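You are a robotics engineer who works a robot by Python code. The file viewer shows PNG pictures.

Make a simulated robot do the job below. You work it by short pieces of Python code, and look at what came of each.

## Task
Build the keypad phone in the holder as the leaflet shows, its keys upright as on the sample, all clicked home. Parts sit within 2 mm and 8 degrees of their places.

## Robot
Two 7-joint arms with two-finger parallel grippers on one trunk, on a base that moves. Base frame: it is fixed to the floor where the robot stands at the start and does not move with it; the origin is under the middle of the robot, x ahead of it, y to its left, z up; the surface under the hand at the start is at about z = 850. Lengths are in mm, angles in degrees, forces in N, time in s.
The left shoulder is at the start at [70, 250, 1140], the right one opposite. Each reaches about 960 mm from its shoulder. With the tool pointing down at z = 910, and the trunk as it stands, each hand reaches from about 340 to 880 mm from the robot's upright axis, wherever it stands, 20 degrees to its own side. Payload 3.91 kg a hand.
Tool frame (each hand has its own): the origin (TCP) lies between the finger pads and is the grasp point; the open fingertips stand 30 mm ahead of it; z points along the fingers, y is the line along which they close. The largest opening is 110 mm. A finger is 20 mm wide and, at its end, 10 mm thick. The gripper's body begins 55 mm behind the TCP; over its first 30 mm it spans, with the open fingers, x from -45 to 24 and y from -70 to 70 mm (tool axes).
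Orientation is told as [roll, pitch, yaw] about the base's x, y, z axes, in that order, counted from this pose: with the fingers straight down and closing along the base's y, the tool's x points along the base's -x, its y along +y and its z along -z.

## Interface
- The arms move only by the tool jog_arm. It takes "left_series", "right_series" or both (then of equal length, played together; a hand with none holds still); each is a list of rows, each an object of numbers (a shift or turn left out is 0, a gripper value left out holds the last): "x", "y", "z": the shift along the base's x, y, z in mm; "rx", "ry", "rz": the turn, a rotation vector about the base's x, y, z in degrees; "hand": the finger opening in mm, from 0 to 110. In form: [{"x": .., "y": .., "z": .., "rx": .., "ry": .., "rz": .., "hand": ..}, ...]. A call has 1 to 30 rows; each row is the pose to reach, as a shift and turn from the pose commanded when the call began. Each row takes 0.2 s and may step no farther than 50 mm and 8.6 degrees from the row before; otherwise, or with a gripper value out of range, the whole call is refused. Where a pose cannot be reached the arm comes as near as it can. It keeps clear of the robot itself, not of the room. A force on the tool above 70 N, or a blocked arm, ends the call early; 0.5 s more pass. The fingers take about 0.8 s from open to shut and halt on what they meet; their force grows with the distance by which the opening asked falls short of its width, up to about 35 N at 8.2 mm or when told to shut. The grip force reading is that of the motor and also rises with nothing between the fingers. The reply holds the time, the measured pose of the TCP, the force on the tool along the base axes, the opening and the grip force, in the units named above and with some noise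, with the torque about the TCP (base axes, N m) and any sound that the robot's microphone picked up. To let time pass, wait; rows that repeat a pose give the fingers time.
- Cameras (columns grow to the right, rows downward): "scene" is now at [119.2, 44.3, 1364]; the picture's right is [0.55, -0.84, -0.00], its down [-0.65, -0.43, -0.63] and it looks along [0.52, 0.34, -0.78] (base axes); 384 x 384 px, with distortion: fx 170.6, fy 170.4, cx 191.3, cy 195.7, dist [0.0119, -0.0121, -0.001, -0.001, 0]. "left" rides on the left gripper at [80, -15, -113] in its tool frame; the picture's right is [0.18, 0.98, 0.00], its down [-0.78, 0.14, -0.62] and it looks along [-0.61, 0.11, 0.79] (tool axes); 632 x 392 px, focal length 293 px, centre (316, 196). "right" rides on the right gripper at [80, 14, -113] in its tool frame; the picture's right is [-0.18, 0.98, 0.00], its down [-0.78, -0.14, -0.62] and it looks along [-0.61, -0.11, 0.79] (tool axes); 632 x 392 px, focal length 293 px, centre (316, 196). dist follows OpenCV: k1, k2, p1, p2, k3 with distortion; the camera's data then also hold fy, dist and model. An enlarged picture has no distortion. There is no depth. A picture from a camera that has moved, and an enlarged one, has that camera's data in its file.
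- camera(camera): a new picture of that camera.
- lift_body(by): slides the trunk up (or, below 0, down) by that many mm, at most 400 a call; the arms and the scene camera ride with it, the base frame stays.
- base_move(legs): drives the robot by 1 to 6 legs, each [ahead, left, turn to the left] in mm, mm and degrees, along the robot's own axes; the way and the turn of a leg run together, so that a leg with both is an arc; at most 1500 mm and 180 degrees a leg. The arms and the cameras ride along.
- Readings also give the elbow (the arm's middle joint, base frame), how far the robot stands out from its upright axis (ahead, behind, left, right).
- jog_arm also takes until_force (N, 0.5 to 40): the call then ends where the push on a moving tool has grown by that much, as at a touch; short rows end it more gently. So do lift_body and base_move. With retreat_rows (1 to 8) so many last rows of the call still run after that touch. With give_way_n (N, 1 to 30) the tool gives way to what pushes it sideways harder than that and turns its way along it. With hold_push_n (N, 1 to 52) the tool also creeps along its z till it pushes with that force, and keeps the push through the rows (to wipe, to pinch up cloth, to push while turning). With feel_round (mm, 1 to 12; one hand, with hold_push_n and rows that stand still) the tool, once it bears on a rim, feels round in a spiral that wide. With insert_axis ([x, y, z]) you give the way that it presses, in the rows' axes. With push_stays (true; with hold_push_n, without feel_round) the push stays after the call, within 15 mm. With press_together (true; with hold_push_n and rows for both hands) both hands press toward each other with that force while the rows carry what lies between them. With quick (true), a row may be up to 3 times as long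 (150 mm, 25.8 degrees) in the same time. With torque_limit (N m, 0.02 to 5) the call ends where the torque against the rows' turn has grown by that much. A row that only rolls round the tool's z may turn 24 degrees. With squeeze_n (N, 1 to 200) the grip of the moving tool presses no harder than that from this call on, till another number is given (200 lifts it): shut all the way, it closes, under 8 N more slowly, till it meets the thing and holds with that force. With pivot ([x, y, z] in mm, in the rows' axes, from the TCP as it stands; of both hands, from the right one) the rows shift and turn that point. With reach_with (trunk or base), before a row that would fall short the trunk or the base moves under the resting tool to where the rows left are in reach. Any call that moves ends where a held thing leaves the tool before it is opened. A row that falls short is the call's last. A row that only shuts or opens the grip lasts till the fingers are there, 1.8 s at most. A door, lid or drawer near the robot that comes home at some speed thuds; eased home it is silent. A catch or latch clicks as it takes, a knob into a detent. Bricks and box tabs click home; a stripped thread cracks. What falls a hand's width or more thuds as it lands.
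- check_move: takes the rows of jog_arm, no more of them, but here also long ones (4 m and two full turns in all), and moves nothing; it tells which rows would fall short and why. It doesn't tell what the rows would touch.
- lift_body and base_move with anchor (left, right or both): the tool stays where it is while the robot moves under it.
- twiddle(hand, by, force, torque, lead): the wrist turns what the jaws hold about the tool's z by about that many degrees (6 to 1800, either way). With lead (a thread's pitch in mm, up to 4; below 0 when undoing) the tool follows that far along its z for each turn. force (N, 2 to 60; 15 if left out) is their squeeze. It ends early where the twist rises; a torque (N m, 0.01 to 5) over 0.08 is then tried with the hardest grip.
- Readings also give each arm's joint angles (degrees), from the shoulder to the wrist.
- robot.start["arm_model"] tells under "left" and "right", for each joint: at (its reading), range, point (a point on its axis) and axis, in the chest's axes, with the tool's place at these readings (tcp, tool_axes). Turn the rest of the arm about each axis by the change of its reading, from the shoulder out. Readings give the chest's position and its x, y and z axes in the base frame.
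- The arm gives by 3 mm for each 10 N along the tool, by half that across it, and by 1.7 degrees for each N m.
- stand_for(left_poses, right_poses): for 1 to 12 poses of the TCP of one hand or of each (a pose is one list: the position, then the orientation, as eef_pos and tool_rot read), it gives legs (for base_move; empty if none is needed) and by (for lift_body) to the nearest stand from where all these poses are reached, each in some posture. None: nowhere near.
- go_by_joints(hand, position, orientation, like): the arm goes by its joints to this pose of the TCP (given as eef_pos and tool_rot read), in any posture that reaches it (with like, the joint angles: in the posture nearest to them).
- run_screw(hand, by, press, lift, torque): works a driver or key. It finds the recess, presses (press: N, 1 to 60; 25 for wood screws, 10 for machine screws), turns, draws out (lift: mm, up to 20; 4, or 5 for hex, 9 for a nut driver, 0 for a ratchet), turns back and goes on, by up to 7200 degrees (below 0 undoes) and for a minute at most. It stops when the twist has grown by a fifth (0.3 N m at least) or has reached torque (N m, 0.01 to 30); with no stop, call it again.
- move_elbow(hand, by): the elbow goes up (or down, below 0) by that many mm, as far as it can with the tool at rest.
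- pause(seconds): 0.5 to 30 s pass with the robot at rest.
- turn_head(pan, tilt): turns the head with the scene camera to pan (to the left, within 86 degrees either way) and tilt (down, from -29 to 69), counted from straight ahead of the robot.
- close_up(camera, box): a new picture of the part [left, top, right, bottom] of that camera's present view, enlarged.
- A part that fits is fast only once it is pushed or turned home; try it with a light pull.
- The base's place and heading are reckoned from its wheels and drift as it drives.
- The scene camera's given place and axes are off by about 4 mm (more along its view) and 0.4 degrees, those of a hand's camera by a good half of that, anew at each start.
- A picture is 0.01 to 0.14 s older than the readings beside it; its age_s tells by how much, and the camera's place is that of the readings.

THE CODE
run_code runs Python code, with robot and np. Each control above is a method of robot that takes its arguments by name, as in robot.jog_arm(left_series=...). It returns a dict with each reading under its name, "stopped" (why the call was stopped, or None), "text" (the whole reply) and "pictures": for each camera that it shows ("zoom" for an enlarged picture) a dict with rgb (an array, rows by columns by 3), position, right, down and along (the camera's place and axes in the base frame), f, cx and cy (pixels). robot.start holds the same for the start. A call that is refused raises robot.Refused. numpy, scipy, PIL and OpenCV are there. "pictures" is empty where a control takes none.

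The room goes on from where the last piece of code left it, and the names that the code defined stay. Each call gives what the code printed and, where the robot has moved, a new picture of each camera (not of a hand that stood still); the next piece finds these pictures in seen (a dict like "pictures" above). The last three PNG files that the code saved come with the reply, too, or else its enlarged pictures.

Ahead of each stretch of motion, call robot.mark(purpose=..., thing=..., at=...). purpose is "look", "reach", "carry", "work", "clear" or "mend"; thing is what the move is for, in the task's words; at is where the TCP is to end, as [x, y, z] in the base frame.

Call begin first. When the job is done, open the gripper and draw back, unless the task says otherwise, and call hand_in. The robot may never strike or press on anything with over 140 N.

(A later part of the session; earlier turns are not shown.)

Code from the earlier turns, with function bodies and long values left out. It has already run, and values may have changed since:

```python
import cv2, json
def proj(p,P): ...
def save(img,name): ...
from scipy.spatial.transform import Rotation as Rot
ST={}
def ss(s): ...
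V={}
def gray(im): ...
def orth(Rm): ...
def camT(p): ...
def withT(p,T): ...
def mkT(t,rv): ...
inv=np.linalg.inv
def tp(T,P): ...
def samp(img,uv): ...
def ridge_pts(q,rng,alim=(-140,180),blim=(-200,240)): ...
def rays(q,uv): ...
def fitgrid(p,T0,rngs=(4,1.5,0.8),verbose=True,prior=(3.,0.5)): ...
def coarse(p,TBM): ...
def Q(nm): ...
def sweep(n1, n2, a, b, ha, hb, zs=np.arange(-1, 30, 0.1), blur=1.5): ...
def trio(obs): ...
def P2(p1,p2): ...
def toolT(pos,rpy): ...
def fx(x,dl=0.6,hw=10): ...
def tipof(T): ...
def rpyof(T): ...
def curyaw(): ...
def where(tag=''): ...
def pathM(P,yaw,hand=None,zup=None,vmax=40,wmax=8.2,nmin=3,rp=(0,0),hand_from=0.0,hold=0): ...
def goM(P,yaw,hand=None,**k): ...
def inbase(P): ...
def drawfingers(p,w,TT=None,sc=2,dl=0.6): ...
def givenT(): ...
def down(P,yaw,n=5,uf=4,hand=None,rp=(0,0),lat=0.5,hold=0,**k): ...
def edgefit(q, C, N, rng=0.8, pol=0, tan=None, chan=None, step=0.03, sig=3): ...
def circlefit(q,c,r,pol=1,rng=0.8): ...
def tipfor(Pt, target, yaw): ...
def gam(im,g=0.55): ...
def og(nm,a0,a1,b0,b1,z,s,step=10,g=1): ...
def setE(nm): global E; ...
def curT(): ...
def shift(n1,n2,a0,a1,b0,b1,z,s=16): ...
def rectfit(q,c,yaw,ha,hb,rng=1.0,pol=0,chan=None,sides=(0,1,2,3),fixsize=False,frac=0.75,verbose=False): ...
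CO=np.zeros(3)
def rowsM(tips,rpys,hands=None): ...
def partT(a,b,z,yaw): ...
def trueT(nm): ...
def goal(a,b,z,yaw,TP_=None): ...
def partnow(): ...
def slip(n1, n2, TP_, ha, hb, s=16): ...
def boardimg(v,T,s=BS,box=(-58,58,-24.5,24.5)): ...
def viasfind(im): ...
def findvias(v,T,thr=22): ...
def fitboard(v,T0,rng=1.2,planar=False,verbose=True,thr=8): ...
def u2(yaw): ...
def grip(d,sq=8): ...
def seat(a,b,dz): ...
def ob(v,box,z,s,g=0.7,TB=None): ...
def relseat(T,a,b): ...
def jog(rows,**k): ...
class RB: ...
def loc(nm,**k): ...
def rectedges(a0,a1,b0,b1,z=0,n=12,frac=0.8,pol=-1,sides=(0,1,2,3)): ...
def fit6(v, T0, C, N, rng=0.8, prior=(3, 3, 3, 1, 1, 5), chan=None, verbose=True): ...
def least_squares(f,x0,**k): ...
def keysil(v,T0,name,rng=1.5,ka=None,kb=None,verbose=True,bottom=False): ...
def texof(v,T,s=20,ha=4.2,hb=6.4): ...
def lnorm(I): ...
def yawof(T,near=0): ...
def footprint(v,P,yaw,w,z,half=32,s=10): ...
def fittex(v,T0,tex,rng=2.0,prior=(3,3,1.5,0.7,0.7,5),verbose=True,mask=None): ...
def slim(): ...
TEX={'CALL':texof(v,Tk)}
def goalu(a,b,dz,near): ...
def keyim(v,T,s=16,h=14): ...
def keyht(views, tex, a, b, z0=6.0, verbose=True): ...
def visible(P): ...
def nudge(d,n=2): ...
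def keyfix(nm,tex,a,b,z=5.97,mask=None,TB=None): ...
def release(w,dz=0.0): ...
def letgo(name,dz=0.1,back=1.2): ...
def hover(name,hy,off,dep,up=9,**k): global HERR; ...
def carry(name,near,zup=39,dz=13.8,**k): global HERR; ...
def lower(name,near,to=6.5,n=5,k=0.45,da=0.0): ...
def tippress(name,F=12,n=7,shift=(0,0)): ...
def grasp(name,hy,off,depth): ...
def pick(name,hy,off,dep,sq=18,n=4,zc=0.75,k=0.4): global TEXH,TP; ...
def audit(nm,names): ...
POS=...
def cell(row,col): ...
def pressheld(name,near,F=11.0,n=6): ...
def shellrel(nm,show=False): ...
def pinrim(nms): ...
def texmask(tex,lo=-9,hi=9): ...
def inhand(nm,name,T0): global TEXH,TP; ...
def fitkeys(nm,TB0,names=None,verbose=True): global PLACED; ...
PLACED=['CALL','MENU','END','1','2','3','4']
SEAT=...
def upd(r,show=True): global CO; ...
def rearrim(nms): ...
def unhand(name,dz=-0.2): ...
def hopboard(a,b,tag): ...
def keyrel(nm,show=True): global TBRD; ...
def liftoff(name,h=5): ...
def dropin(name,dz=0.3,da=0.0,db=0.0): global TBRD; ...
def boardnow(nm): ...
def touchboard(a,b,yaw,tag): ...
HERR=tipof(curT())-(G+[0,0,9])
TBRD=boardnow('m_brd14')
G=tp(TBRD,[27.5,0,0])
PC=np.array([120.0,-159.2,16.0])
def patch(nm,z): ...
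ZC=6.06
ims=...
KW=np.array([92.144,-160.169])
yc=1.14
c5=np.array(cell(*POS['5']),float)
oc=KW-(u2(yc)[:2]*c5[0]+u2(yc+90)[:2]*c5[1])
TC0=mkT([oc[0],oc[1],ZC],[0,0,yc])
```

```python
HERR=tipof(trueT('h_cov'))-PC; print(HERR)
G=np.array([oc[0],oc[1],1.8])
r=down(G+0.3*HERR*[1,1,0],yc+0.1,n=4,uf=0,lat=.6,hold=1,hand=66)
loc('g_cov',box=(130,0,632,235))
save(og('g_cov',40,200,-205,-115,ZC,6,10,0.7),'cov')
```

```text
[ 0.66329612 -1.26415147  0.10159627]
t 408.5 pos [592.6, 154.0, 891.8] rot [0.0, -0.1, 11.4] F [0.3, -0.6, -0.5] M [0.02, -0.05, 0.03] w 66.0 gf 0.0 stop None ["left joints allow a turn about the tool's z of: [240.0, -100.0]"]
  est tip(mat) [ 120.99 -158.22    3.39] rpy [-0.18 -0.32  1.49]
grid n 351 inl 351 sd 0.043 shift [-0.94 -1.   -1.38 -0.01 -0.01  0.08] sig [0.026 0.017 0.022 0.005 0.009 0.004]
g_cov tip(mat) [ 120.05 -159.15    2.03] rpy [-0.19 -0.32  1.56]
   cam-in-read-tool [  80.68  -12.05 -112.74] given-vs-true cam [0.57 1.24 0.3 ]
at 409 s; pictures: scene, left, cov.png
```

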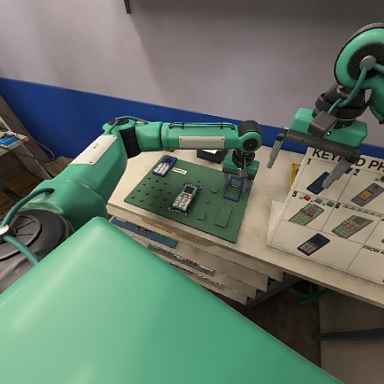

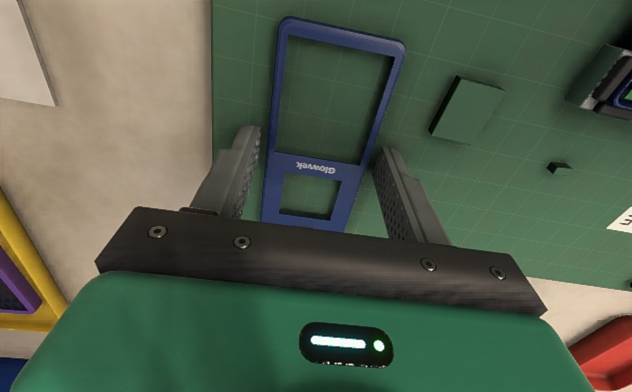

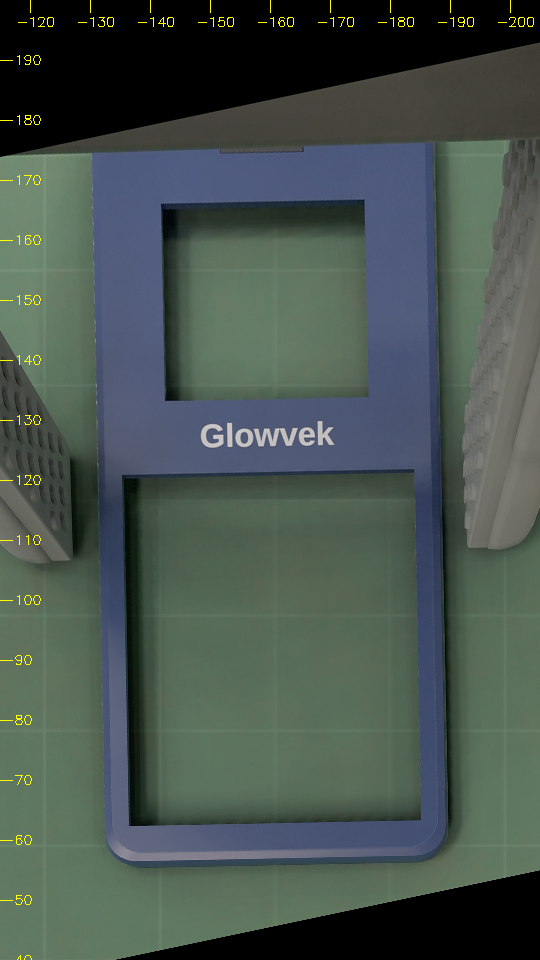

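```python
r=grip([0,0,0],sq=25)
loc('c_cov',box=(130,0,632,235))
C1,N1=rectedges(-28.09-29.27,-28.09+29.27,-24.35,24.35,n=15,pol=1)
C2,N2=rectedges(29.79-16.465,29.79+16.465,-16.97,16.97,n=10,pol=1)
CC,NC=np.vstack([C1,C2]),np.vstack([N1,N2])
for nm in ['h_cov','g_cov','c_cov']:
    Tc=fit6(nm,TC0,CC,NC,rng=1.0,chan=(0,0,1))
TP=inv(trueT('c_cov'))@Tc; print(TP.round(3))
save(og('c_cov',40,200,-205,-115,ZC,6,10,0.7),'cov')
```

```text
t 409.7 pos [593.1, 154.3, 891.9] rot [-0.1, 0.0, 11.4] F [-0.4, 0.8, 0.3] M [0.0, 0.01, -0.02] w 56.8 gf 20.6 stop None ['left_mean force: [0.1, 0.25, 0.11]', 'right_mean force: [0.01, -0.09, 0.06]', "left joints allow a turn about the tool's z of: [240.0, -100.0]"]
grid n 360 inl 360 sd 0.046 shift [ 0.01 -0.11 -0.04  0.04  0.03  0.01] sig [0.028 0.018 0.024 0.006 0.01  0.004]
c_cov tip(mat) [ 120.49 -158.97    2.07] rpy [-0.25 -0.2   1.57]
   cam-in-read-tool [  80.92  -13.47 -114.28] given-vs-true cam [ 0.36 -0.08  1.86]
fit6 n 100 res 0.011 pose [ 120.21 -159.63    6.1 ] [-0.1   0.02  1.11]
fit6 n 100 res 0.009 pose [ 120.24 -159.62    6.07] [-0.04  0.02  1.13]
fit6 n 100 res 0.009 pose [ 120.49 -158.99    6.17] [-0.08  0.1   1.15]
[[-1.0000e+00 -7.0000e-03 -5.0000e-03 -1.8000e-02]
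 [-7.0000e-03  1.0000e+00 -3.0000e-03 -3.2000e-02]
 [ 5.0000e-03 -3.0000e-03 -1.0000e+00  2.5901e+01]
 [ 0.0000e+00  0.0000e+00  0.0000e+00  1.0000e+00]]
at 410 s; pictures: scene, left, cov.png
```

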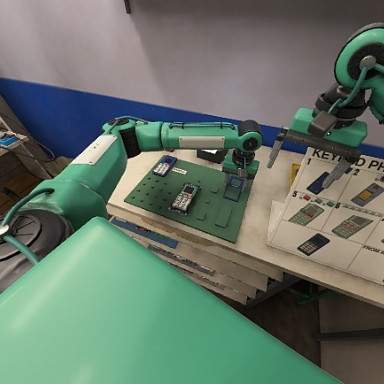

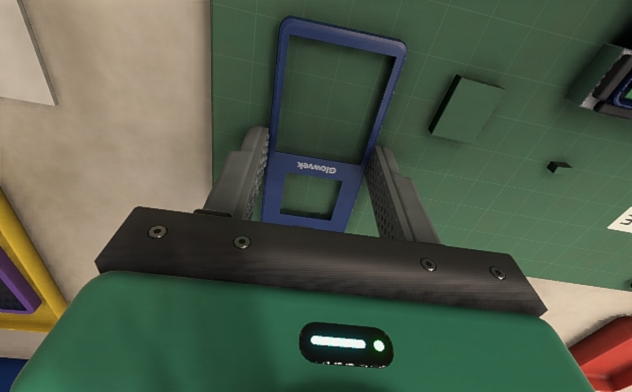

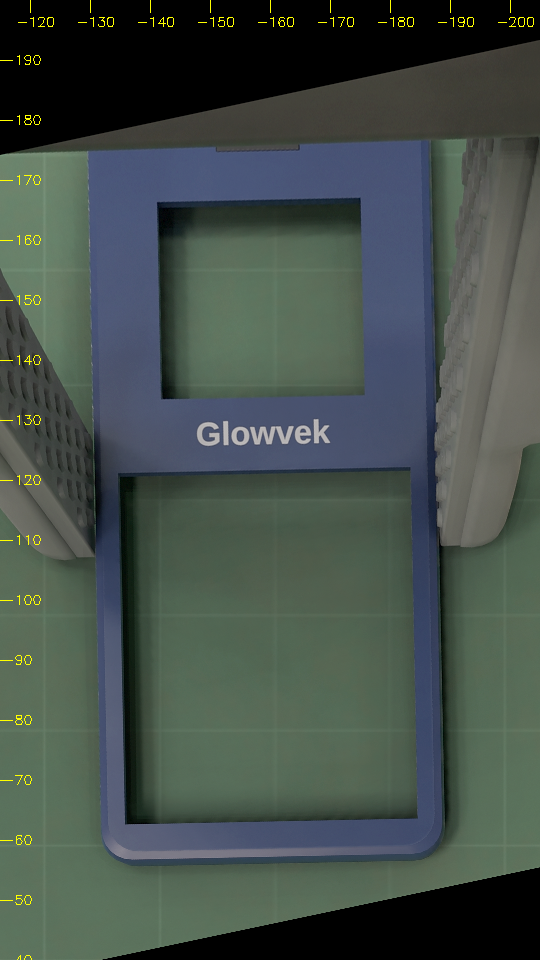

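```python
ZS=18.0+ZC   # cover top when seated
P,y,rp=goal(TBRD[0,3],TBRD[1,3],ZS+12.0,yawof(TBRD)); print(P,y,rp)
robot.mark(purpose='carry',thing='front cover',at=inbase(P-[0,0,12]))
r=goM(P,y,zup=48,nmin=12,rp=rp,hold=1)
loc('s_cov',box=(100,0,600,235))
HERR=tipof(trueT('s_cov'))-P; print('HERR',HERR)
Tc=fit6('s_cov',trueT('s_cov')@TP,CC,NC,rng=0.8,chan=(-0.5,-0.5,1))
print('pred',(trueT('s_cov')@TP)[:3,3].round(2))
TB2=boardnow('s_cov')
save(np.hstack([og('s_cov',-80,65,-50,30,26,7,5,0.7),og('s_cov',-80,65,-50,30,Tc[2,3],7,5,0.7)]),'cov')
```

```text
[ -5.02465206 -10.06677821  31.96074215] 0.44976972800909315 (np.float64(-0.16375472953865644), np.float64(-0.29483155601215294))
t 412.5 pos [442.0, 279.7, 921.2] rot [0.1, -0.4, 10.5] F [0.0, 0.5, 0.4] M [-0.06, -0.02, 0.03] w 56.8 gf 20.8 stop None ["left joints allow a turn about the tool's z of: [240.0, -90.0]"]
  est tip(mat) [-6.89 -9.44 30.55] rpy [-0.04 -0.6   0.67]
grid n 541 inl 540 sd 0.042 shift [ 1.37 -0.06  0.68 -0.03  0.14 -0.11] sig [0.016 0.015 0.012 0.003 0.005 0.002]
s_cov tip(mat) [-5.84 -9.73 31.02] rpy [-0.07 -0.46  0.56]
   cam-in-read-tool [  79.25  -12.94 -112.58] given-vs-true cam [0.76 0.4  0.32]
HERR [-0.81469614  0.33743471 -0.94205147]
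fit6 n 100 res 0.019 pose [-5.88 -9.78 35.17] [ 0.14 -0.13  0.15]
pred [-5.85 -9.76 35.12]
keys ['CALL', 'MENU', 'END', '1', '2', '3', '4', '6', '5', '7', '9', '8', '#', '*', '0'] pose [-4.98 -9.88 19.96] yaw 0.15 res 0.03
at 413 s; pictures: scene, left, cov.png
```

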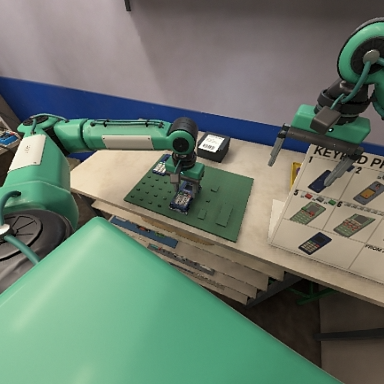

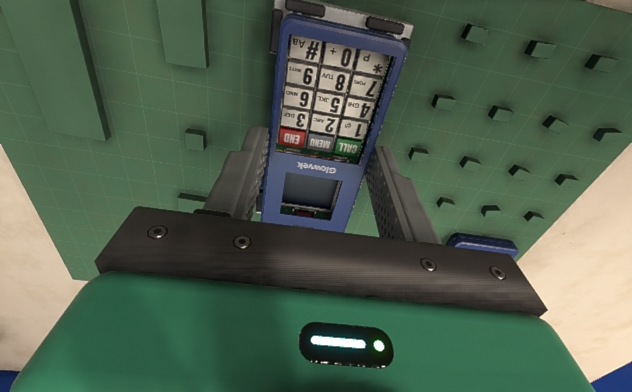

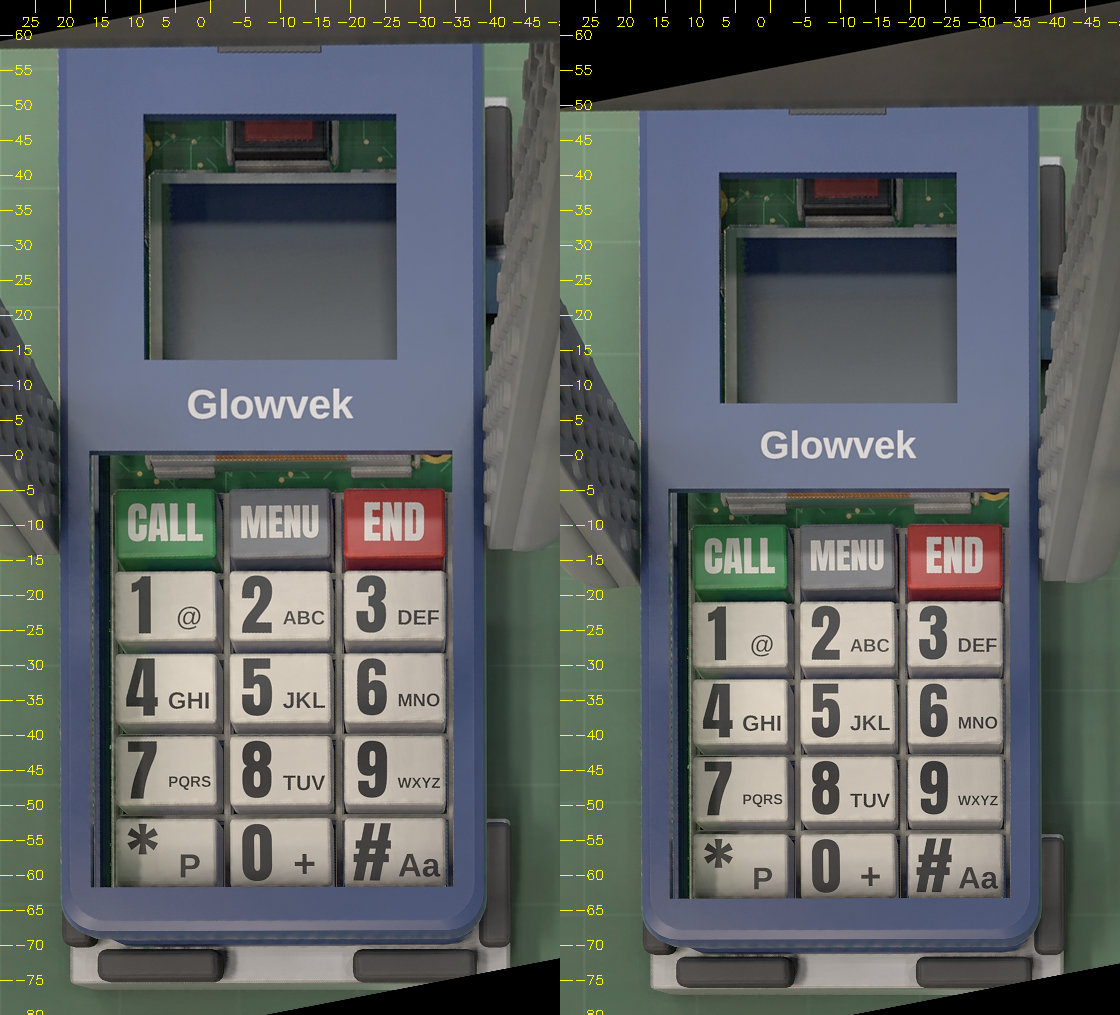

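```python
TBRD=TB2
P,y,rp=goal(TBRD[0,3],TBRD[1,3],28.4,yawof(TBRD)); print(P,y,rp)
r=down(P+0.2*HERR*[1,1,1],y,n=4,uf=2.5,rp=rp,lat=.6,hold=1)
loc('i_cov',box=(100,0,600,235))
HERR=tipof(trueT('i_cov'))-P; print('HERR',HERR)
Tc=fit6('i_cov',trueT('i_cov')@TP,CC,NC,rng=0.5,chan=(-0.5,-0.5,1))
print('pred',(trueT('i_cov')@TP)[:3,3].round(2))
TB2=boardnow('i_cov')
X=inv(TB2)@Tc; print('cover in board',X[:3,3].round(2),Rot.from_matrix(X[:3,:3]).as_euler('xyz',degrees=True).round(2))
save(np.hstack([og('i_cov',-80,65,-50,30,26,7,5,0.7)]),'cov')
```

```text
[-4.98156199 -9.86137132 24.30074215] 0.5762006044520529 (np.float64(-0.16375472953865647), np.float64(-0.29483155601214023))
t 413.7 pos [442.8, 280.1, 915.6] rot [0.1, -0.3, 10.5] F [-0.2, -0.6, 0.5] M [-0.02, 0.0, 0.03] w 56.8 gf 20.6 stop None ["left joints allow a turn about the tool's z of: [240.0, -100.0]"]
  est tip(mat) [-5.03 -9.49 25.42] rpy [-0.07 -0.36  0.56]
grid n 500 inl 498 sd 0.041 shift [-0.58 -0.41 -1.02 -0.03 -0.    0.  ] sig [0.017 0.015 0.012 0.003 0.005 0.002]
i_cov tip(mat) [-5.6  -9.97 24.39] rpy [-0.1  -0.36  0.57]
   cam-in-read-tool [  79.43  -13.35 -111.04] given-vs-true cam [ 1.17  0.43 -0.2 ]
HERR [-0.6184233  -0.11191619  0.08997795]
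fit6 n 100 res 0.017 pose [ -5.64 -10.04  28.56] [ 0.1  -0.01  0.12]
pred [ -5.61 -10.    28.49]
keys ['CALL', 'MENU', 'END', '1', '2', '3', '4', '6', '5', '7', '9', '8', '#', '*', '0'] pose [-4.99 -9.88 19.96] yaw 0.15 res 0.04
cover in board [-0.65 -0.17  8.6 ] [ 0.13 -0.01 -0.03]
at 414 s; pictures: scene, left, cov.png
```

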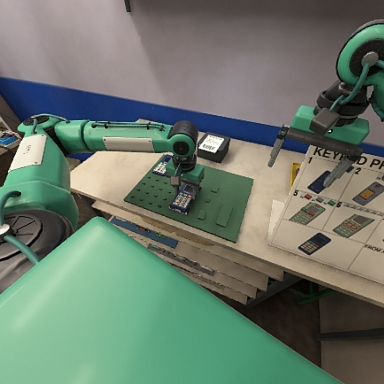

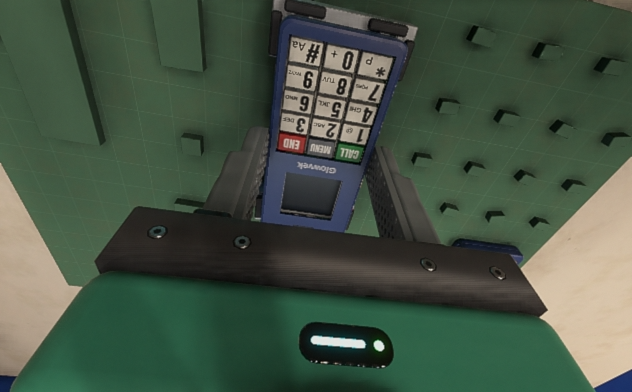

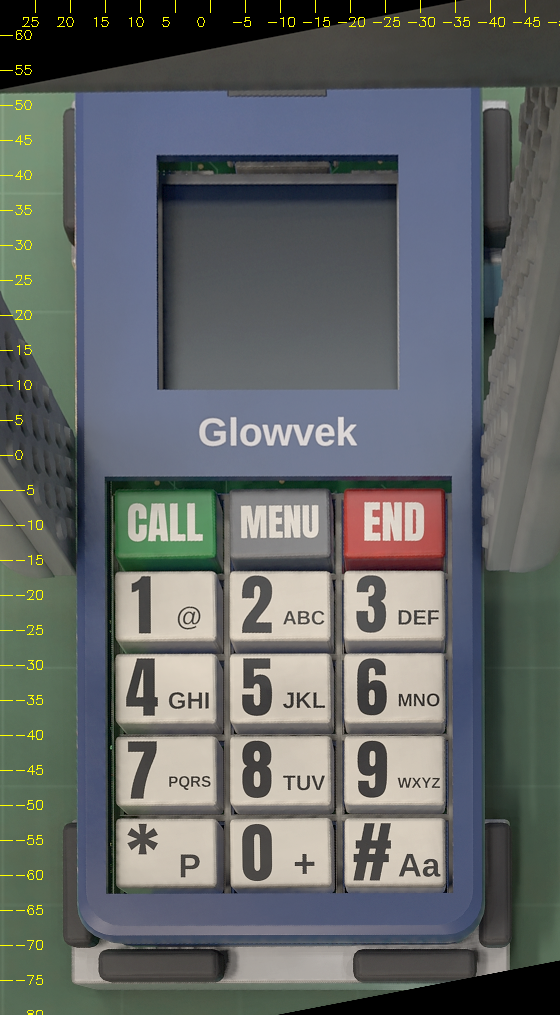

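```python
TBRD=TB2
T0=curT(); p0=tipof(T0); r0=rpyof(T0)
P=p0+[0.7,0.17,-(28.56-ZS)-1.5]
r=down(P,r0[2],n=6,uf=3.0,rp=r0[:2],lat=.25,hold=1)
loc('i_cov2',box=(100,0,600,235))
Tc=fit6('i_cov2',trueT('i_cov2')@TP,CC,NC,rng=0.4,chan=(-0.5,-0.5,1))
print('pred',(trueT('i_cov2')@TP)[:3,3].round(2))
TB2=boardnow('i_cov2')
X=inv(TB2)@Tc; print('cover in board',X[:3,3].round(2),Rot.from_matrix(X[:3,:3]).as_euler('xyz',degrees=True).round(2))
save(np.hstack([og('i_cov2',-80,65,-50,30,24.1,7,5,0.7)]),'cov')
```

```text
t 415.3 pos [444.2, 279.8, 911.1] rot [0.1, 0.0, 10.4] F [-1.8, -0.1, -0.8] M [-0.01, 0.08, 0.0] w 56.8 gf 21.0 stop stopped in row 5 (left hand): the force on the tool changed by as much as was asked; the commanded pose now lies on the row's line, as far along as the tool got ["left joints allow a turn about the tool's z of: [240.0, -100.0]", 'heard: snap', "stopped in row 5 (left hand): the force on the tool changed by as much as was asked; the commanded pose now lies on the row's line, as far along as the tool got"]
  est tip(mat) [ -4.42 -10.53  19.89] rpy [-0.1  -0.06  0.46]
grid n 482 inl 480 sd 0.041 shift [-0.74  0.94  0.61 -0.03 -0.18  0.07] sig [0.017 0.015 0.012 0.003 0.006 0.002]
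i_cov2 tip(mat) [-4.72 -9.56 20.75] rpy [-0.12 -0.24  0.53]
   cam-in-read-tool [  80.94  -11.49 -112.22] given-vs-true cam [0.36 1.36 0.37]
fit6 n 100 res 0.017 pose [-4.72 -9.62 24.81] [0.09 0.03 0.12]
pred [-4.72 -9.58 24.85]
keys ['CALL', 'MENU', 'END', '1', '2', '3', '4', '6', '5', '7', '9', '8', '#', '*', '0'] pose [-4.64 -9.56 19.96] yaw -0.09 res 0.06
cover in board [-0.07 -0.06  4.86] [0.12 0.02 0.21]
at 415 s; pictures: scene, left, cov.png
```

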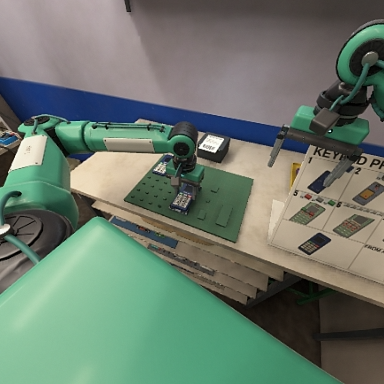

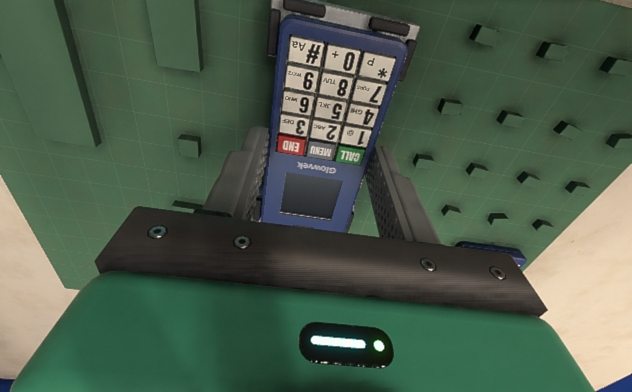

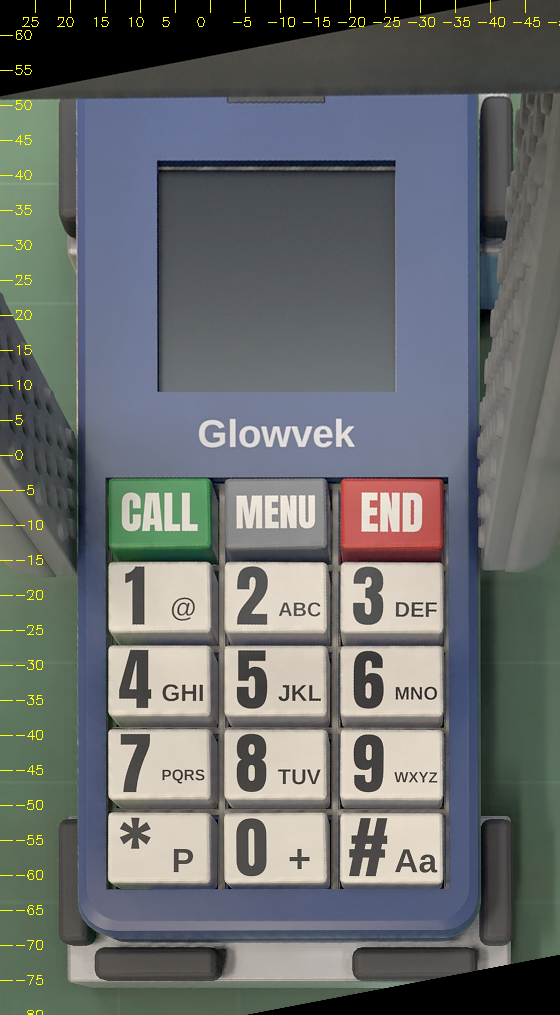

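```python
def keys6(nm,TB0,names=None,prior=(3,3,3,1,1,3)):
    q=Q(nm); g=cv2.GaussianBlur(q['rgb'].astype(np.float32).mean(2),(0,0),1.2); H,W=g.shape; obs=[]
    for n in (names or PLACED):
        J0=lnorm(TEX[n][1])[::2,::2]; a,b=cell(*POS[n]); K=partT(a+SEAT[n][0],b+SEAT[n][1],5.97,SEAT[n][2])
        uv=proj(q,tp(TB0@K,TEX[n][0]))
        if uv.min()<25 or uv[...,0].max()>W-25 or uv[...,1].max()>H-25: continue
        f=lambda x:(lnorm(samp(g,proj(q,tp(TB0@K,TEX[n][0]+[x[0],x[1],0]))))[::2,::2]-J0).ravel().astype(float)
        x=np.array(min(((np.mean(np.minimum(f([da,db])**2,1)),da,db) for da in np.arange(-1.2,1.3,.4) for db in np.arange(-1.2,1.3,.4)))[1:])
        for it in range(6):
            r=f(x); Jm=np.stack([(f(x+.02*e)-f(x-.02*e))/.04 for e in np.eye(2)],1); w=1/(1+(r/0.4)**2); x+=-np.linalg.solve((Jm.T*w)@Jm,(Jm.T*w)@r)
        if 1-0.5*np.mean(f(x)**2)>0.9: obs.append((n,K[:3,3],proj(q,tp(TB0@K,np.array([[x[0],x[1],0.]])))[0]))
    Pm=np.array([o[1] for o in obs]); U=np.array([o[2] for o in obs]); sc=np.linalg.norm(U[0]-U[1])/np.linalg.norm(Pm[0]-Pm[1])
    s=least_squares(lambda x:np.r_[((proj(q,tp(TB0@mkT(x[:3],x[3:]),Pm))-U)/sc).ravel(),0.02*x/np.array(prior)],np.zeros(6))
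    T=TB0@mkT(s.x[:3],s.x[3:]); print(nm,len(obs),'board',T[:3,3].round(2),Rot.from_matrix(T[:3,:3]).as_euler('xyz',degrees=True).round(2),'key5 top',tp(T,[-28.09,0,5.97]).round(2),'res',np.abs(s.fun[:-6]).max().round(3))
    return T
for nm in ['s_cov','i_cov','i_cov2']:
    TK=keys6(nm,TBRD,prior=(3,3,3,.2,.2,3))
X=inv(TK)@Tc; print('cover in board',X[:3,3].round(2),Rot.from_matrix(X[:3,:3]).as_euler('xyz',degrees=True).round(2))
save(np.hstack([og('i_cov2',-78,-52,-46,26,18,20,2,0.55)]),'cov')
save(np.hstack([og('i_cov',-78,-52,-46,26,18,20,2,0.55)]),'cov_b')
```

```text
s_cov 15 board [-5.03 -9.86 19.95] [0.08 0.19 0.18] key5 top [-33.1   -9.96  26.01] res 0.039
i_cov 15 board [-5.03 -9.86 19.93] [0.09 0.22 0.18] key5 top [-33.1   -9.96  26.01] res 0.034
i_cov2 15 board [-4.75 -9.55 20.05] [ 0.14  0.27 -0.05] key5 top [-32.81  -9.54  26.16] res 0.038
cover in board [ 0.01 -0.05  4.76] [-0.05 -0.24  0.17]
at 415 s; pictures: cov.png, cov_b.png
```

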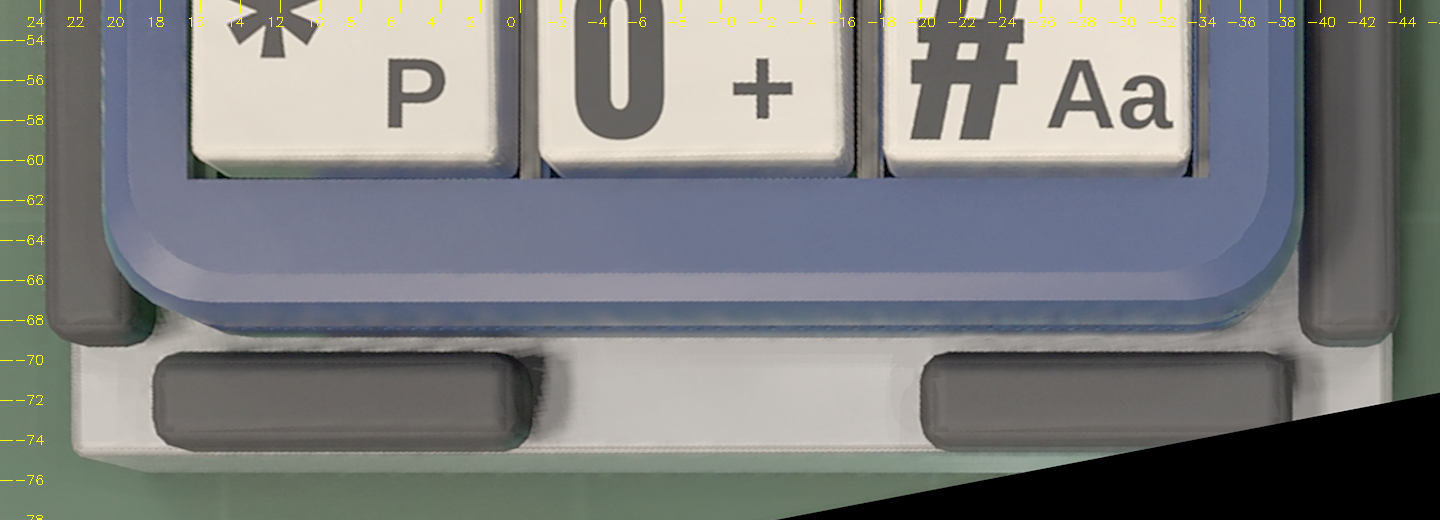

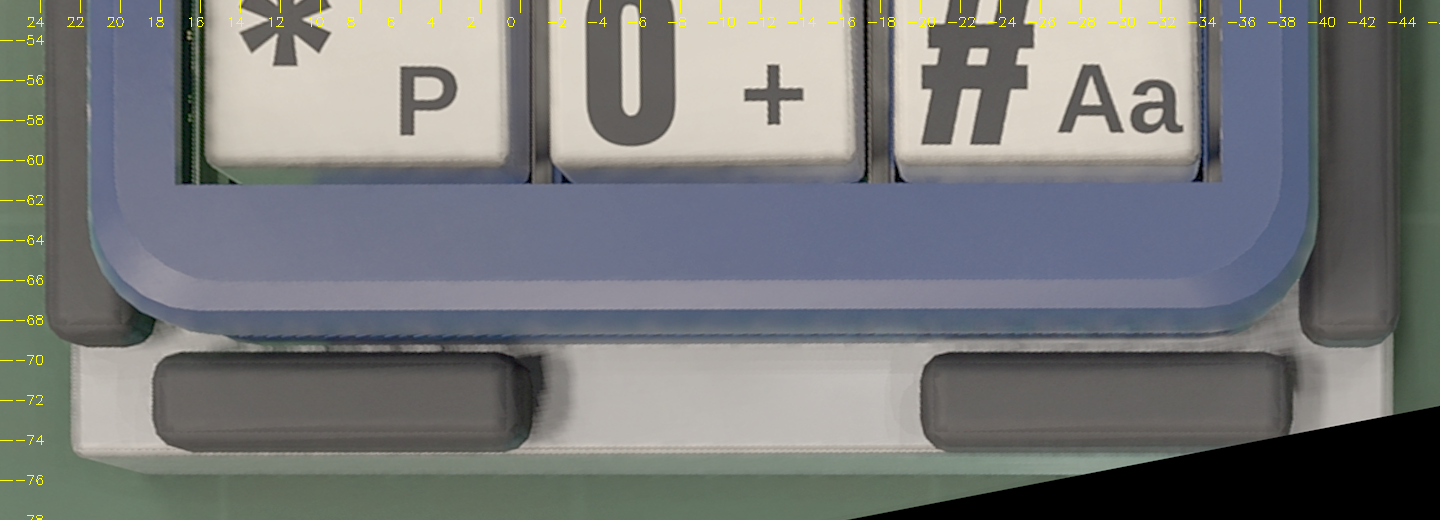

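```python
cands=[]
for k,v in V.items():
    if 'T' not in v: continue
    q=Q(k); H,W=q['rgb'].shape[:2]
    pts=np.array([[70,135,20],[70,175,20],[135,135,20],[135,175,20.]])
    Tc_=inv(v['T']); pc=tp(Tc_,pts)
    if (pc[:,2]<20).any(): continue
    uv=proj(q,pts)
    if uv.min()>0 and uv[:,0].max()<W and uv[:,1].max()<H: cands.append(k)
print(cands)
ims=[og(k,55,195,118,190,20,4,10,0.7) for k in cands[:14]]
for im,k in zip(ims,cands): cv2.putText(im,k,(60,40),0,0.7,(255,0,0),2)
while len(ims)%7: ims.append(np.zeros_like(ims[0]))
save(np.vstack([np.hstack(ims[i:i+7]) for i in range(0,len(ims),7)]),'samp')
```

```text
Traceback (most recent call last):
  File "code212", line 4, in <module>
    q=Q(k); H,W=q['rgb'].shape[:2]
                ~^^^^^^^
KeyError: 'rgb'
at 415 s; pictures: none, as the robot has not moved
```

```python
cands=[]
for k,v in V.items():
    if 'T' not in v or 'rgb' not in v: continue
    q=Q(k); H,W=q['rgb'].shape[:2]
    pts=np.array([[70,135,20],[70,175,20],[135,135,20],[135,175,20.]])
    Tc_=inv(v['T']); pc=tp(Tc_,pts)
    if (pc[:,2]<20).any(): continue
    uv=proj(q,pts)
    if uv.min()>0 and uv[:,0].max()<W and uv[:,1].max()<H: cands.append(k)
print(cands)
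ims=[np.ascontiguousarray(og(k,55,195,118,190,20,4,10,0.7)) for k in cands[:14]]
for im,k in zip(ims,cands): cv2.putText(im,k,(60,40),0,0.7,(255,0,0),2)
while len(ims)%7: ims.append(np.zeros_like(ims[0]))
save(np.vstack([np.hstack(ims[i:i+7]) for i in range(0,len(ims),7)]),'samp')
```

```text
['v1', 'v0']
at 415 s; pictures: none, as the robot has not moved
```

```python
save(np.hstack([og(k,55,195,118,190,18,7,10,0.7) for k in ['v0','v1']]),'samp2')
```

```text
at 415 s; pictures: samp2.png
```

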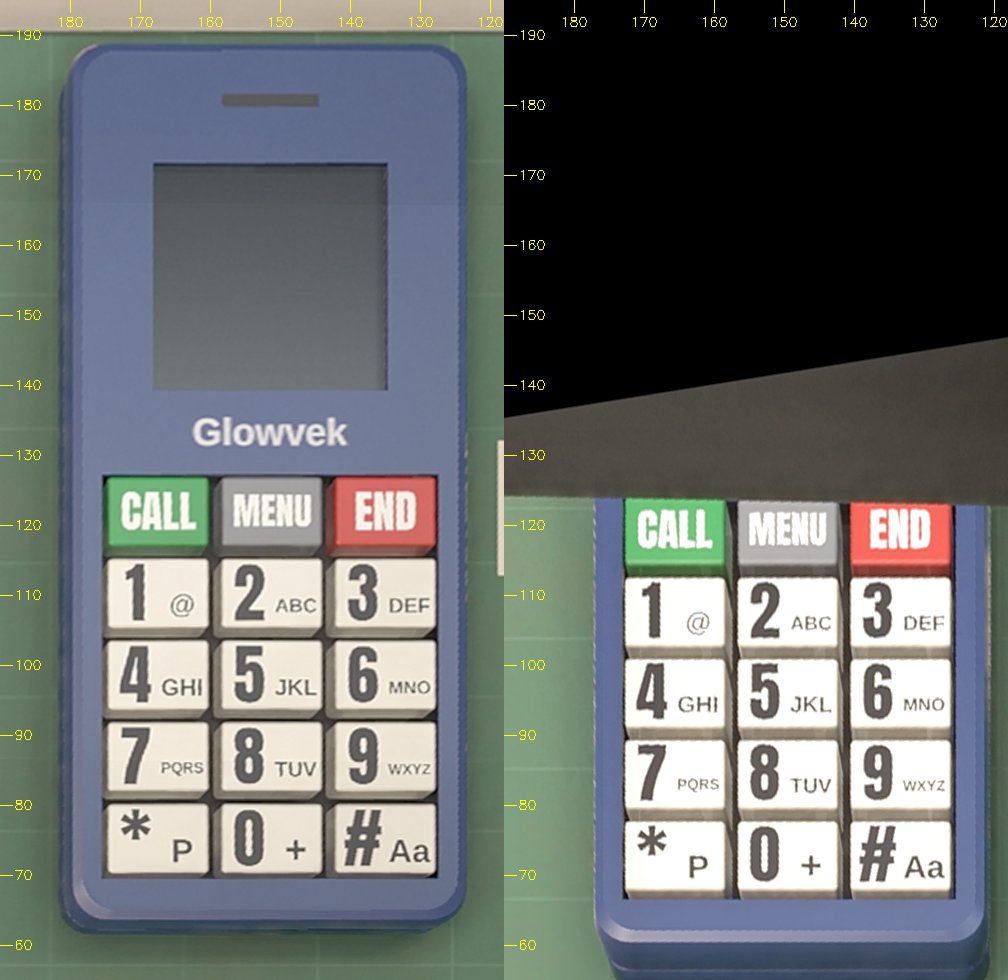

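```python
def coverstep(nm,TK,rng=1.2):
    # height of the cover's top in the board frame, assuming the same origin
    q=withT(Q(nm),inv(TK)@V[nm]['T']); cam=(inv(TK)@V[nm]['T'])[:3,3]; out={}
    z0=4.5
    for tag,a,hb,sg in(('keywin rear',-28.09-29.27,20,-1),('scr rear',29.79-16.465,13,-1),('scr front',29.79+16.465,13,1)):
        bs=np.linspace(-hb,hb,21); C=np.stack([a+0*bs,bs,z0+0*bs],1); N=np.tile([sg,0,0.],(21,1))
        try:
            d,w=edgefit(q,C,N,rng,1,chan=(-0.5,-0.5,1),sig=5)
            aa=a+sg*np.median(d); t=(a-cam[0])/(aa-cam[0]); out[tag]=(round(float(cam[2]+(z0-cam[2])*t),2),round(float((a-cam[0])/(cam[2]-z0)),2),round(float(np.median(w))))
        except Exception as e: out[tag]=None
    print(nm,out)
TS0=partT(126.2,151.5,12.0,0); TS0=partT(126.5,151.4,12.0,0)
TKs0=keys6('v0',partT(126.3,151.5,12,0),prior=(5,5,8,.05,.05,3)); TKs0=keys6('v0',TKs0,prior=(5,5,8,.05,.05,3))
TKs1=keys6('v1',partT(123.6,149.3,12,0),names=list('123456789*0#'),prior=(5,5,8,.05,.05,3)); TKs1=keys6('v1',TKs1,names=list('123456789*0#'),prior=(5,5,8,.05,.05,3))
coverstep('v0',TKs0); coverstep('v1',TKs1); 
TK=keys6('i_cov2',TBRD,prior=(3,3,3,.05,.05,3)); coverstep('i_cov2',TK)
```

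```text
v0 10 board [127.88 150.14   7.82] [-0.06  0.09 -0.03] key5 top [ 99.8  150.16  13.83] res 0.05
v0 11 board [127.88 150.13   7.76] [-0.11  0.13 -0.04] key5 top [ 99.8  150.16  13.79] res 0.058
v1 5 board [127.68 150.09   8.18] [-0.01  0.05 -0.04] key5 top [ 99.6  150.11  14.17] res 0.035
v1 6 board [127.73 150.13   8.11] [-0.01  0.06 -0.04] key5 top [ 99.65 150.15  14.11] res 0.011
v0 {'keywin rear': (8.6, 0.19, 44), 'scr rear': (4.92, 0.36, 39), 'scr front': (4.64, 0.44, 35)}
v1 {'keywin rear': (4.66, 0.74, 78), 'scr rear': (4.47, 1.03, 2), 'scr front': (3.21, 1.17, 0)}
i_cov2 15 board [-4.71 -9.56 20.06] [ 0.04  0.13 -0.07] key5 top [-32.79  -9.54  26.1 ] res 0.044
i_cov2 {'keywin rear': (8.83, 0.17, 72), 'scr rear': (4.77, 0.67, 54), 'scr front': (4.8, 0.9, 47)}
at 415 s; pictures: none, as the robot has not moved
```

```python
robot.mark(purpose='work',thing='front cover',at=inbase(tipof(curT())+[0,0,1.5]))
T0=curT(); p0=tipof(T0); r0=rpyof(T0); print(CO,p0)
r=upd(robot.jog_arm(left_series=rowsM([p0+[-0.3,-0.1,0.6],p0+[-0.4,-0.15,1.3],p0+[-0.4,-0.15,1.3],p0+[-0.4,-0.15,1.3]],[r0]*4),until_force=4))
loc('u_cov',box=(100,0,600,235))
Tc=fit6('u_cov',trueT('u_cov')@TP,CC,NC,rng=0.4,chan=(-0.5,-0.5,1))
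TK=keys6('u_cov',Tc@mkT([0,0,-4.8],[0,0,0]),prior=(3,3,3,.2,.2,3))
X=inv(TK)@Tc; print('cover in board',X[:3,3].round(2),Rot.from_matrix(X[:3,:3]).as_euler('xyz',degrees=True).round(2))
save(np.hstack([og('u_cov',-80,65,-50,30,Tc[2,3],7,5,0.7)]),'cov')
```

```text
[0. 0. 0.] [-4.72284807 -9.55840562 20.75010955]
t 416.2 pos [442.9, 280.8, 911.9] rot [0.1, 0.0, 10.4] F [-0.3, 0.1, -1.2] M [0.03, 0.0, -0.01] w 56.8 gf 21.1 stop None ['left_mean force: [0.05, 0.15, -0.93]', 'right_mean force: [-0.44, -0.22, 0.34]', "left joints allow a turn about the tool's z of: [240.0, -100.0]"]
grid n 486 inl 485 sd 0.041 shift [ 0.63 -0.98  0.67 -0.04  0.04  0.01] sig [0.017 0.015 0.012 0.003 0.006 0.002]
u_cov tip(mat) [-5.32 -9.42 22.13] rpy [-0.17 -0.2   0.54]
   cam-in-read-tool [  80.5   -12.99 -113.52] given-vs-true cam [0.19 0.83 1.01]
fit6 n 100 res 0.014 pose [-5.32 -9.48 26.19] [0.04 0.06 0.13]
u_cov 15 board [-5.36 -9.42 21.46] [ 0.1   0.3  -0.02] key5 top [-33.41  -9.42  27.57] res 0.034
cover in board [ 0.01 -0.05  4.74] [-0.06 -0.24  0.15]
at 416 s; pictures: scene, cov.png
```

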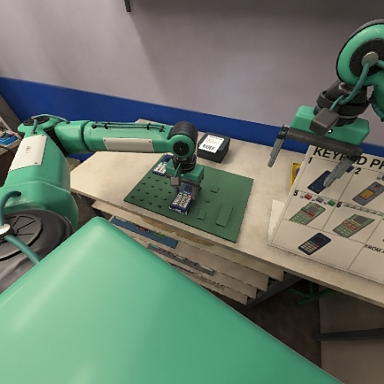

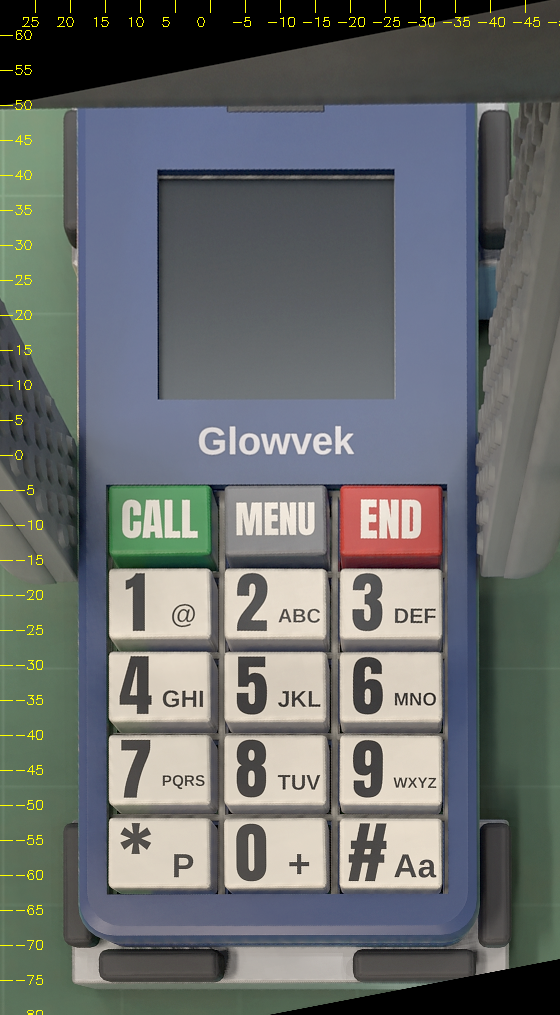

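```python
T0=curT(); p0=tipof(T0); r0=rpyof(T0)
P=p0+[0.25,-0.3,-(21.46-19.95)-1.0]
robot.mark(purpose='carry',thing='phone',at=inbase(P+[0,0,1]))
r=down(P,r0[2],n=5,uf=0,rp=r0[:2],lat=.4,hold=2)
loc('d_cov',box=(100,0,600,235))
Tc=fit6('d_cov',trueT('d_cov')@TP,CC,NC,rng=0.4,chan=(-0.5,-0.5,1))
TK=keys6('d_cov',Tc@mkT([0,0,-4.8],[0,0,0]),prior=(3,3,3,.2,.2,3))
X=inv(TK)@Tc; print('cover in board',X[:3,3].round(2),Rot.from_matrix(X[:3,:3]).as_euler('xyz',degrees=True).round(2))
```

```text
t 417.7 pos [443.7, 279.9, 910.5] rot [0.0, 0.0, 10.3] F [-1.2, -0.3, 0.5] M [-0.03, -0.06, -0.01] w 56.8 gf 21.0 stop None ['left_mean force: [-0.55, -0.61, 1.12]', 'right_mean force: [-0.28, 0.13, 0.1]', "left joints allow a turn about the tool's z of: [240.0, -100.0]"]
  est tip(mat) [ -4.68 -10.51  20.74] rpy [-0.27 -0.2   0.44]
grid n 475 inl 474 sd 0.040 shift [-0.14  0.15 -0.19  0.06 -0.04  0.07] sig [0.017 0.015 0.012 0.003 0.006 0.002]
d_cov tip(mat) [ -4.74 -10.1   20.62] rpy [-0.21 -0.24  0.51]
   cam-in-read-tool [  80.27  -12.75 -112.2 ] given-vs-true cam [ 0.56  0.92 -0.14]
fit6 n 100 res 0.014 pose [ -4.74 -10.16  24.69] [0.02 0.04 0.11]
d_cov 15 board [ -4.77 -10.1   19.95] [ 0.07  0.21 -0.06] key5 top [-32.84 -10.08  26.02] res 0.036
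cover in board [ 0.02 -0.05  4.74] [-0.05 -0.18  0.17]
at 418 s; pictures: scene, 5250_zoom.png, 5251_zoom.png, 5252_zoom.png
```

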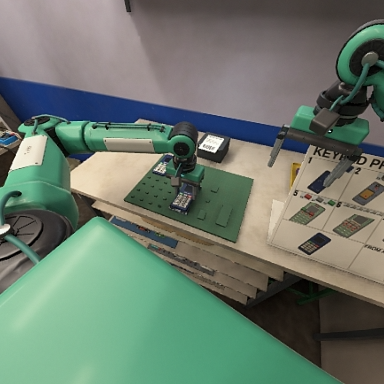

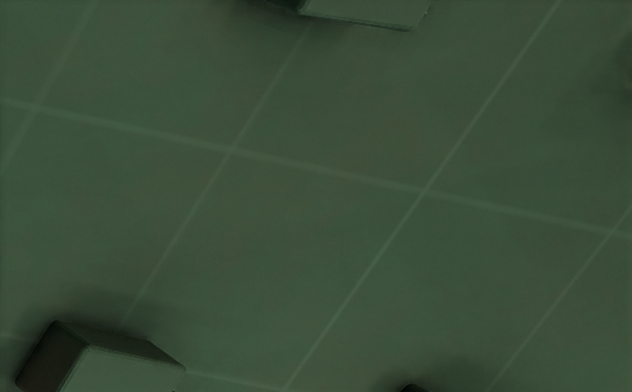

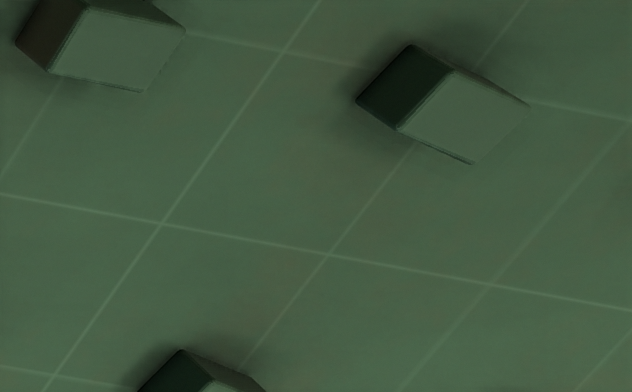

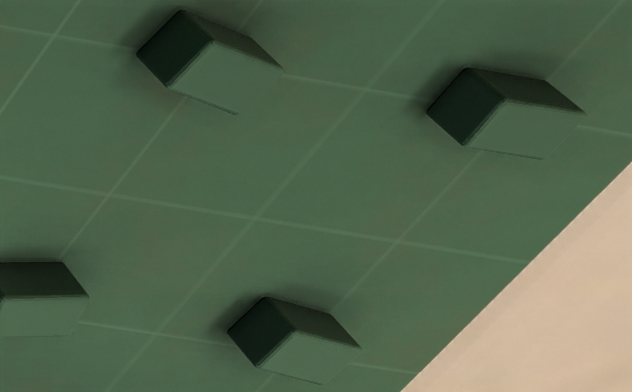

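```python
T0=curT(); p0=tipof(T0); r0=rpyof(T0)
PE=p0+[-15,0,125]
robot.mark(purpose='clear',thing='front cover',at=inbase(PE))
r=upd(robot.jog_arm(left_series=[{'hand':74}]))
assert ST['left_grip_width']>68 and 'pop' not in r['text']
T0=curT(); p0=tipof(T0); r0=rpyof(T0)
s=np.arange(1,9)/8
Ps=[p0+[-15*ss(np.clip((t-0.3)/0.7,0,1)),0,125*ss(t)] for t in s]
r=upd(robot.jog_arm(left_series=rowsM(Ps,[r0]*8,[None,None,100,100,100,100,100,100])))
loc('fin',box=(130,0,560,235))
TK=keys6('fin',TK,prior=(3,3,3,.1,.1,3))
Tc=fit6('fin',TK@mkT([0,0,4.75],[0,0,0]),CC,NC,rng=0.6,chan=(-0.5,-0.5,1))
coverstep('fin',TK)
save(np.hstack([og('fin',-80,70,-50,30,25,7,10,0.75),cv2.resize(og('v0',55,195,112,190,13,7,10,0.75),None,fx=150/140,fy=150/140)]),'final')
```

```text
t 418.5 pos [443.8, 279.5, 910.1] rot [0.0, 0.0, 10.3] F [-0.2, 0.0, -0.3] M [0.01, 0.01, 0.04] w 74.1 gf 0.1 stop None ['left_mean force: [-0.27, -0.15, 0.23]', 'right_mean force: [-0.14, -0.1, -0.15]', "left joints allow a turn about the tool's z of: [240.0, -100.0]"]
t 420.6 pos [429.8, 277.2, 1036.1] rot [-0.2, 0.1, 10.4] F [-0.5, 0.1, -0.3] M [-0.01, -0.01, 0.01] w 100.3 gf 0.2 stop None ["left joints allow a turn about the tool's z of: [250.0, -90.0]"]
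grid n 1159 inl 1159 sd 0.040 shift [ 0.39 -0.41 -0.12  0.11  0.05 -0.1 ] sig [0.013 0.017 0.01  0.003 0.003 0.001]
fin tip(mat) [-19.19 -10.34 146.  ] rpy [-0.3  -0.09  0.51]
   cam-in-read-tool [  81.1   -13.   -113.61] given-vs-true cam [-0.36  0.46  1.42]
fin 15 board [ -4.81 -10.09  19.93] [ 0.1   0.32 -0.06] key5 top [-32.86 -10.07  26.06] res 0.037
fit6 n 100 res 0.041 pose [ -4.76 -10.16  24.55] [0.08 0.16 0.13]
fin {'keywin rear': (9.81, 0.15, 70), 'scr rear': (4.86, 0.41, 52), 'scr front': (4.72, 0.54, 55)}
at 421 s; pictures: scene, left, final.png
```

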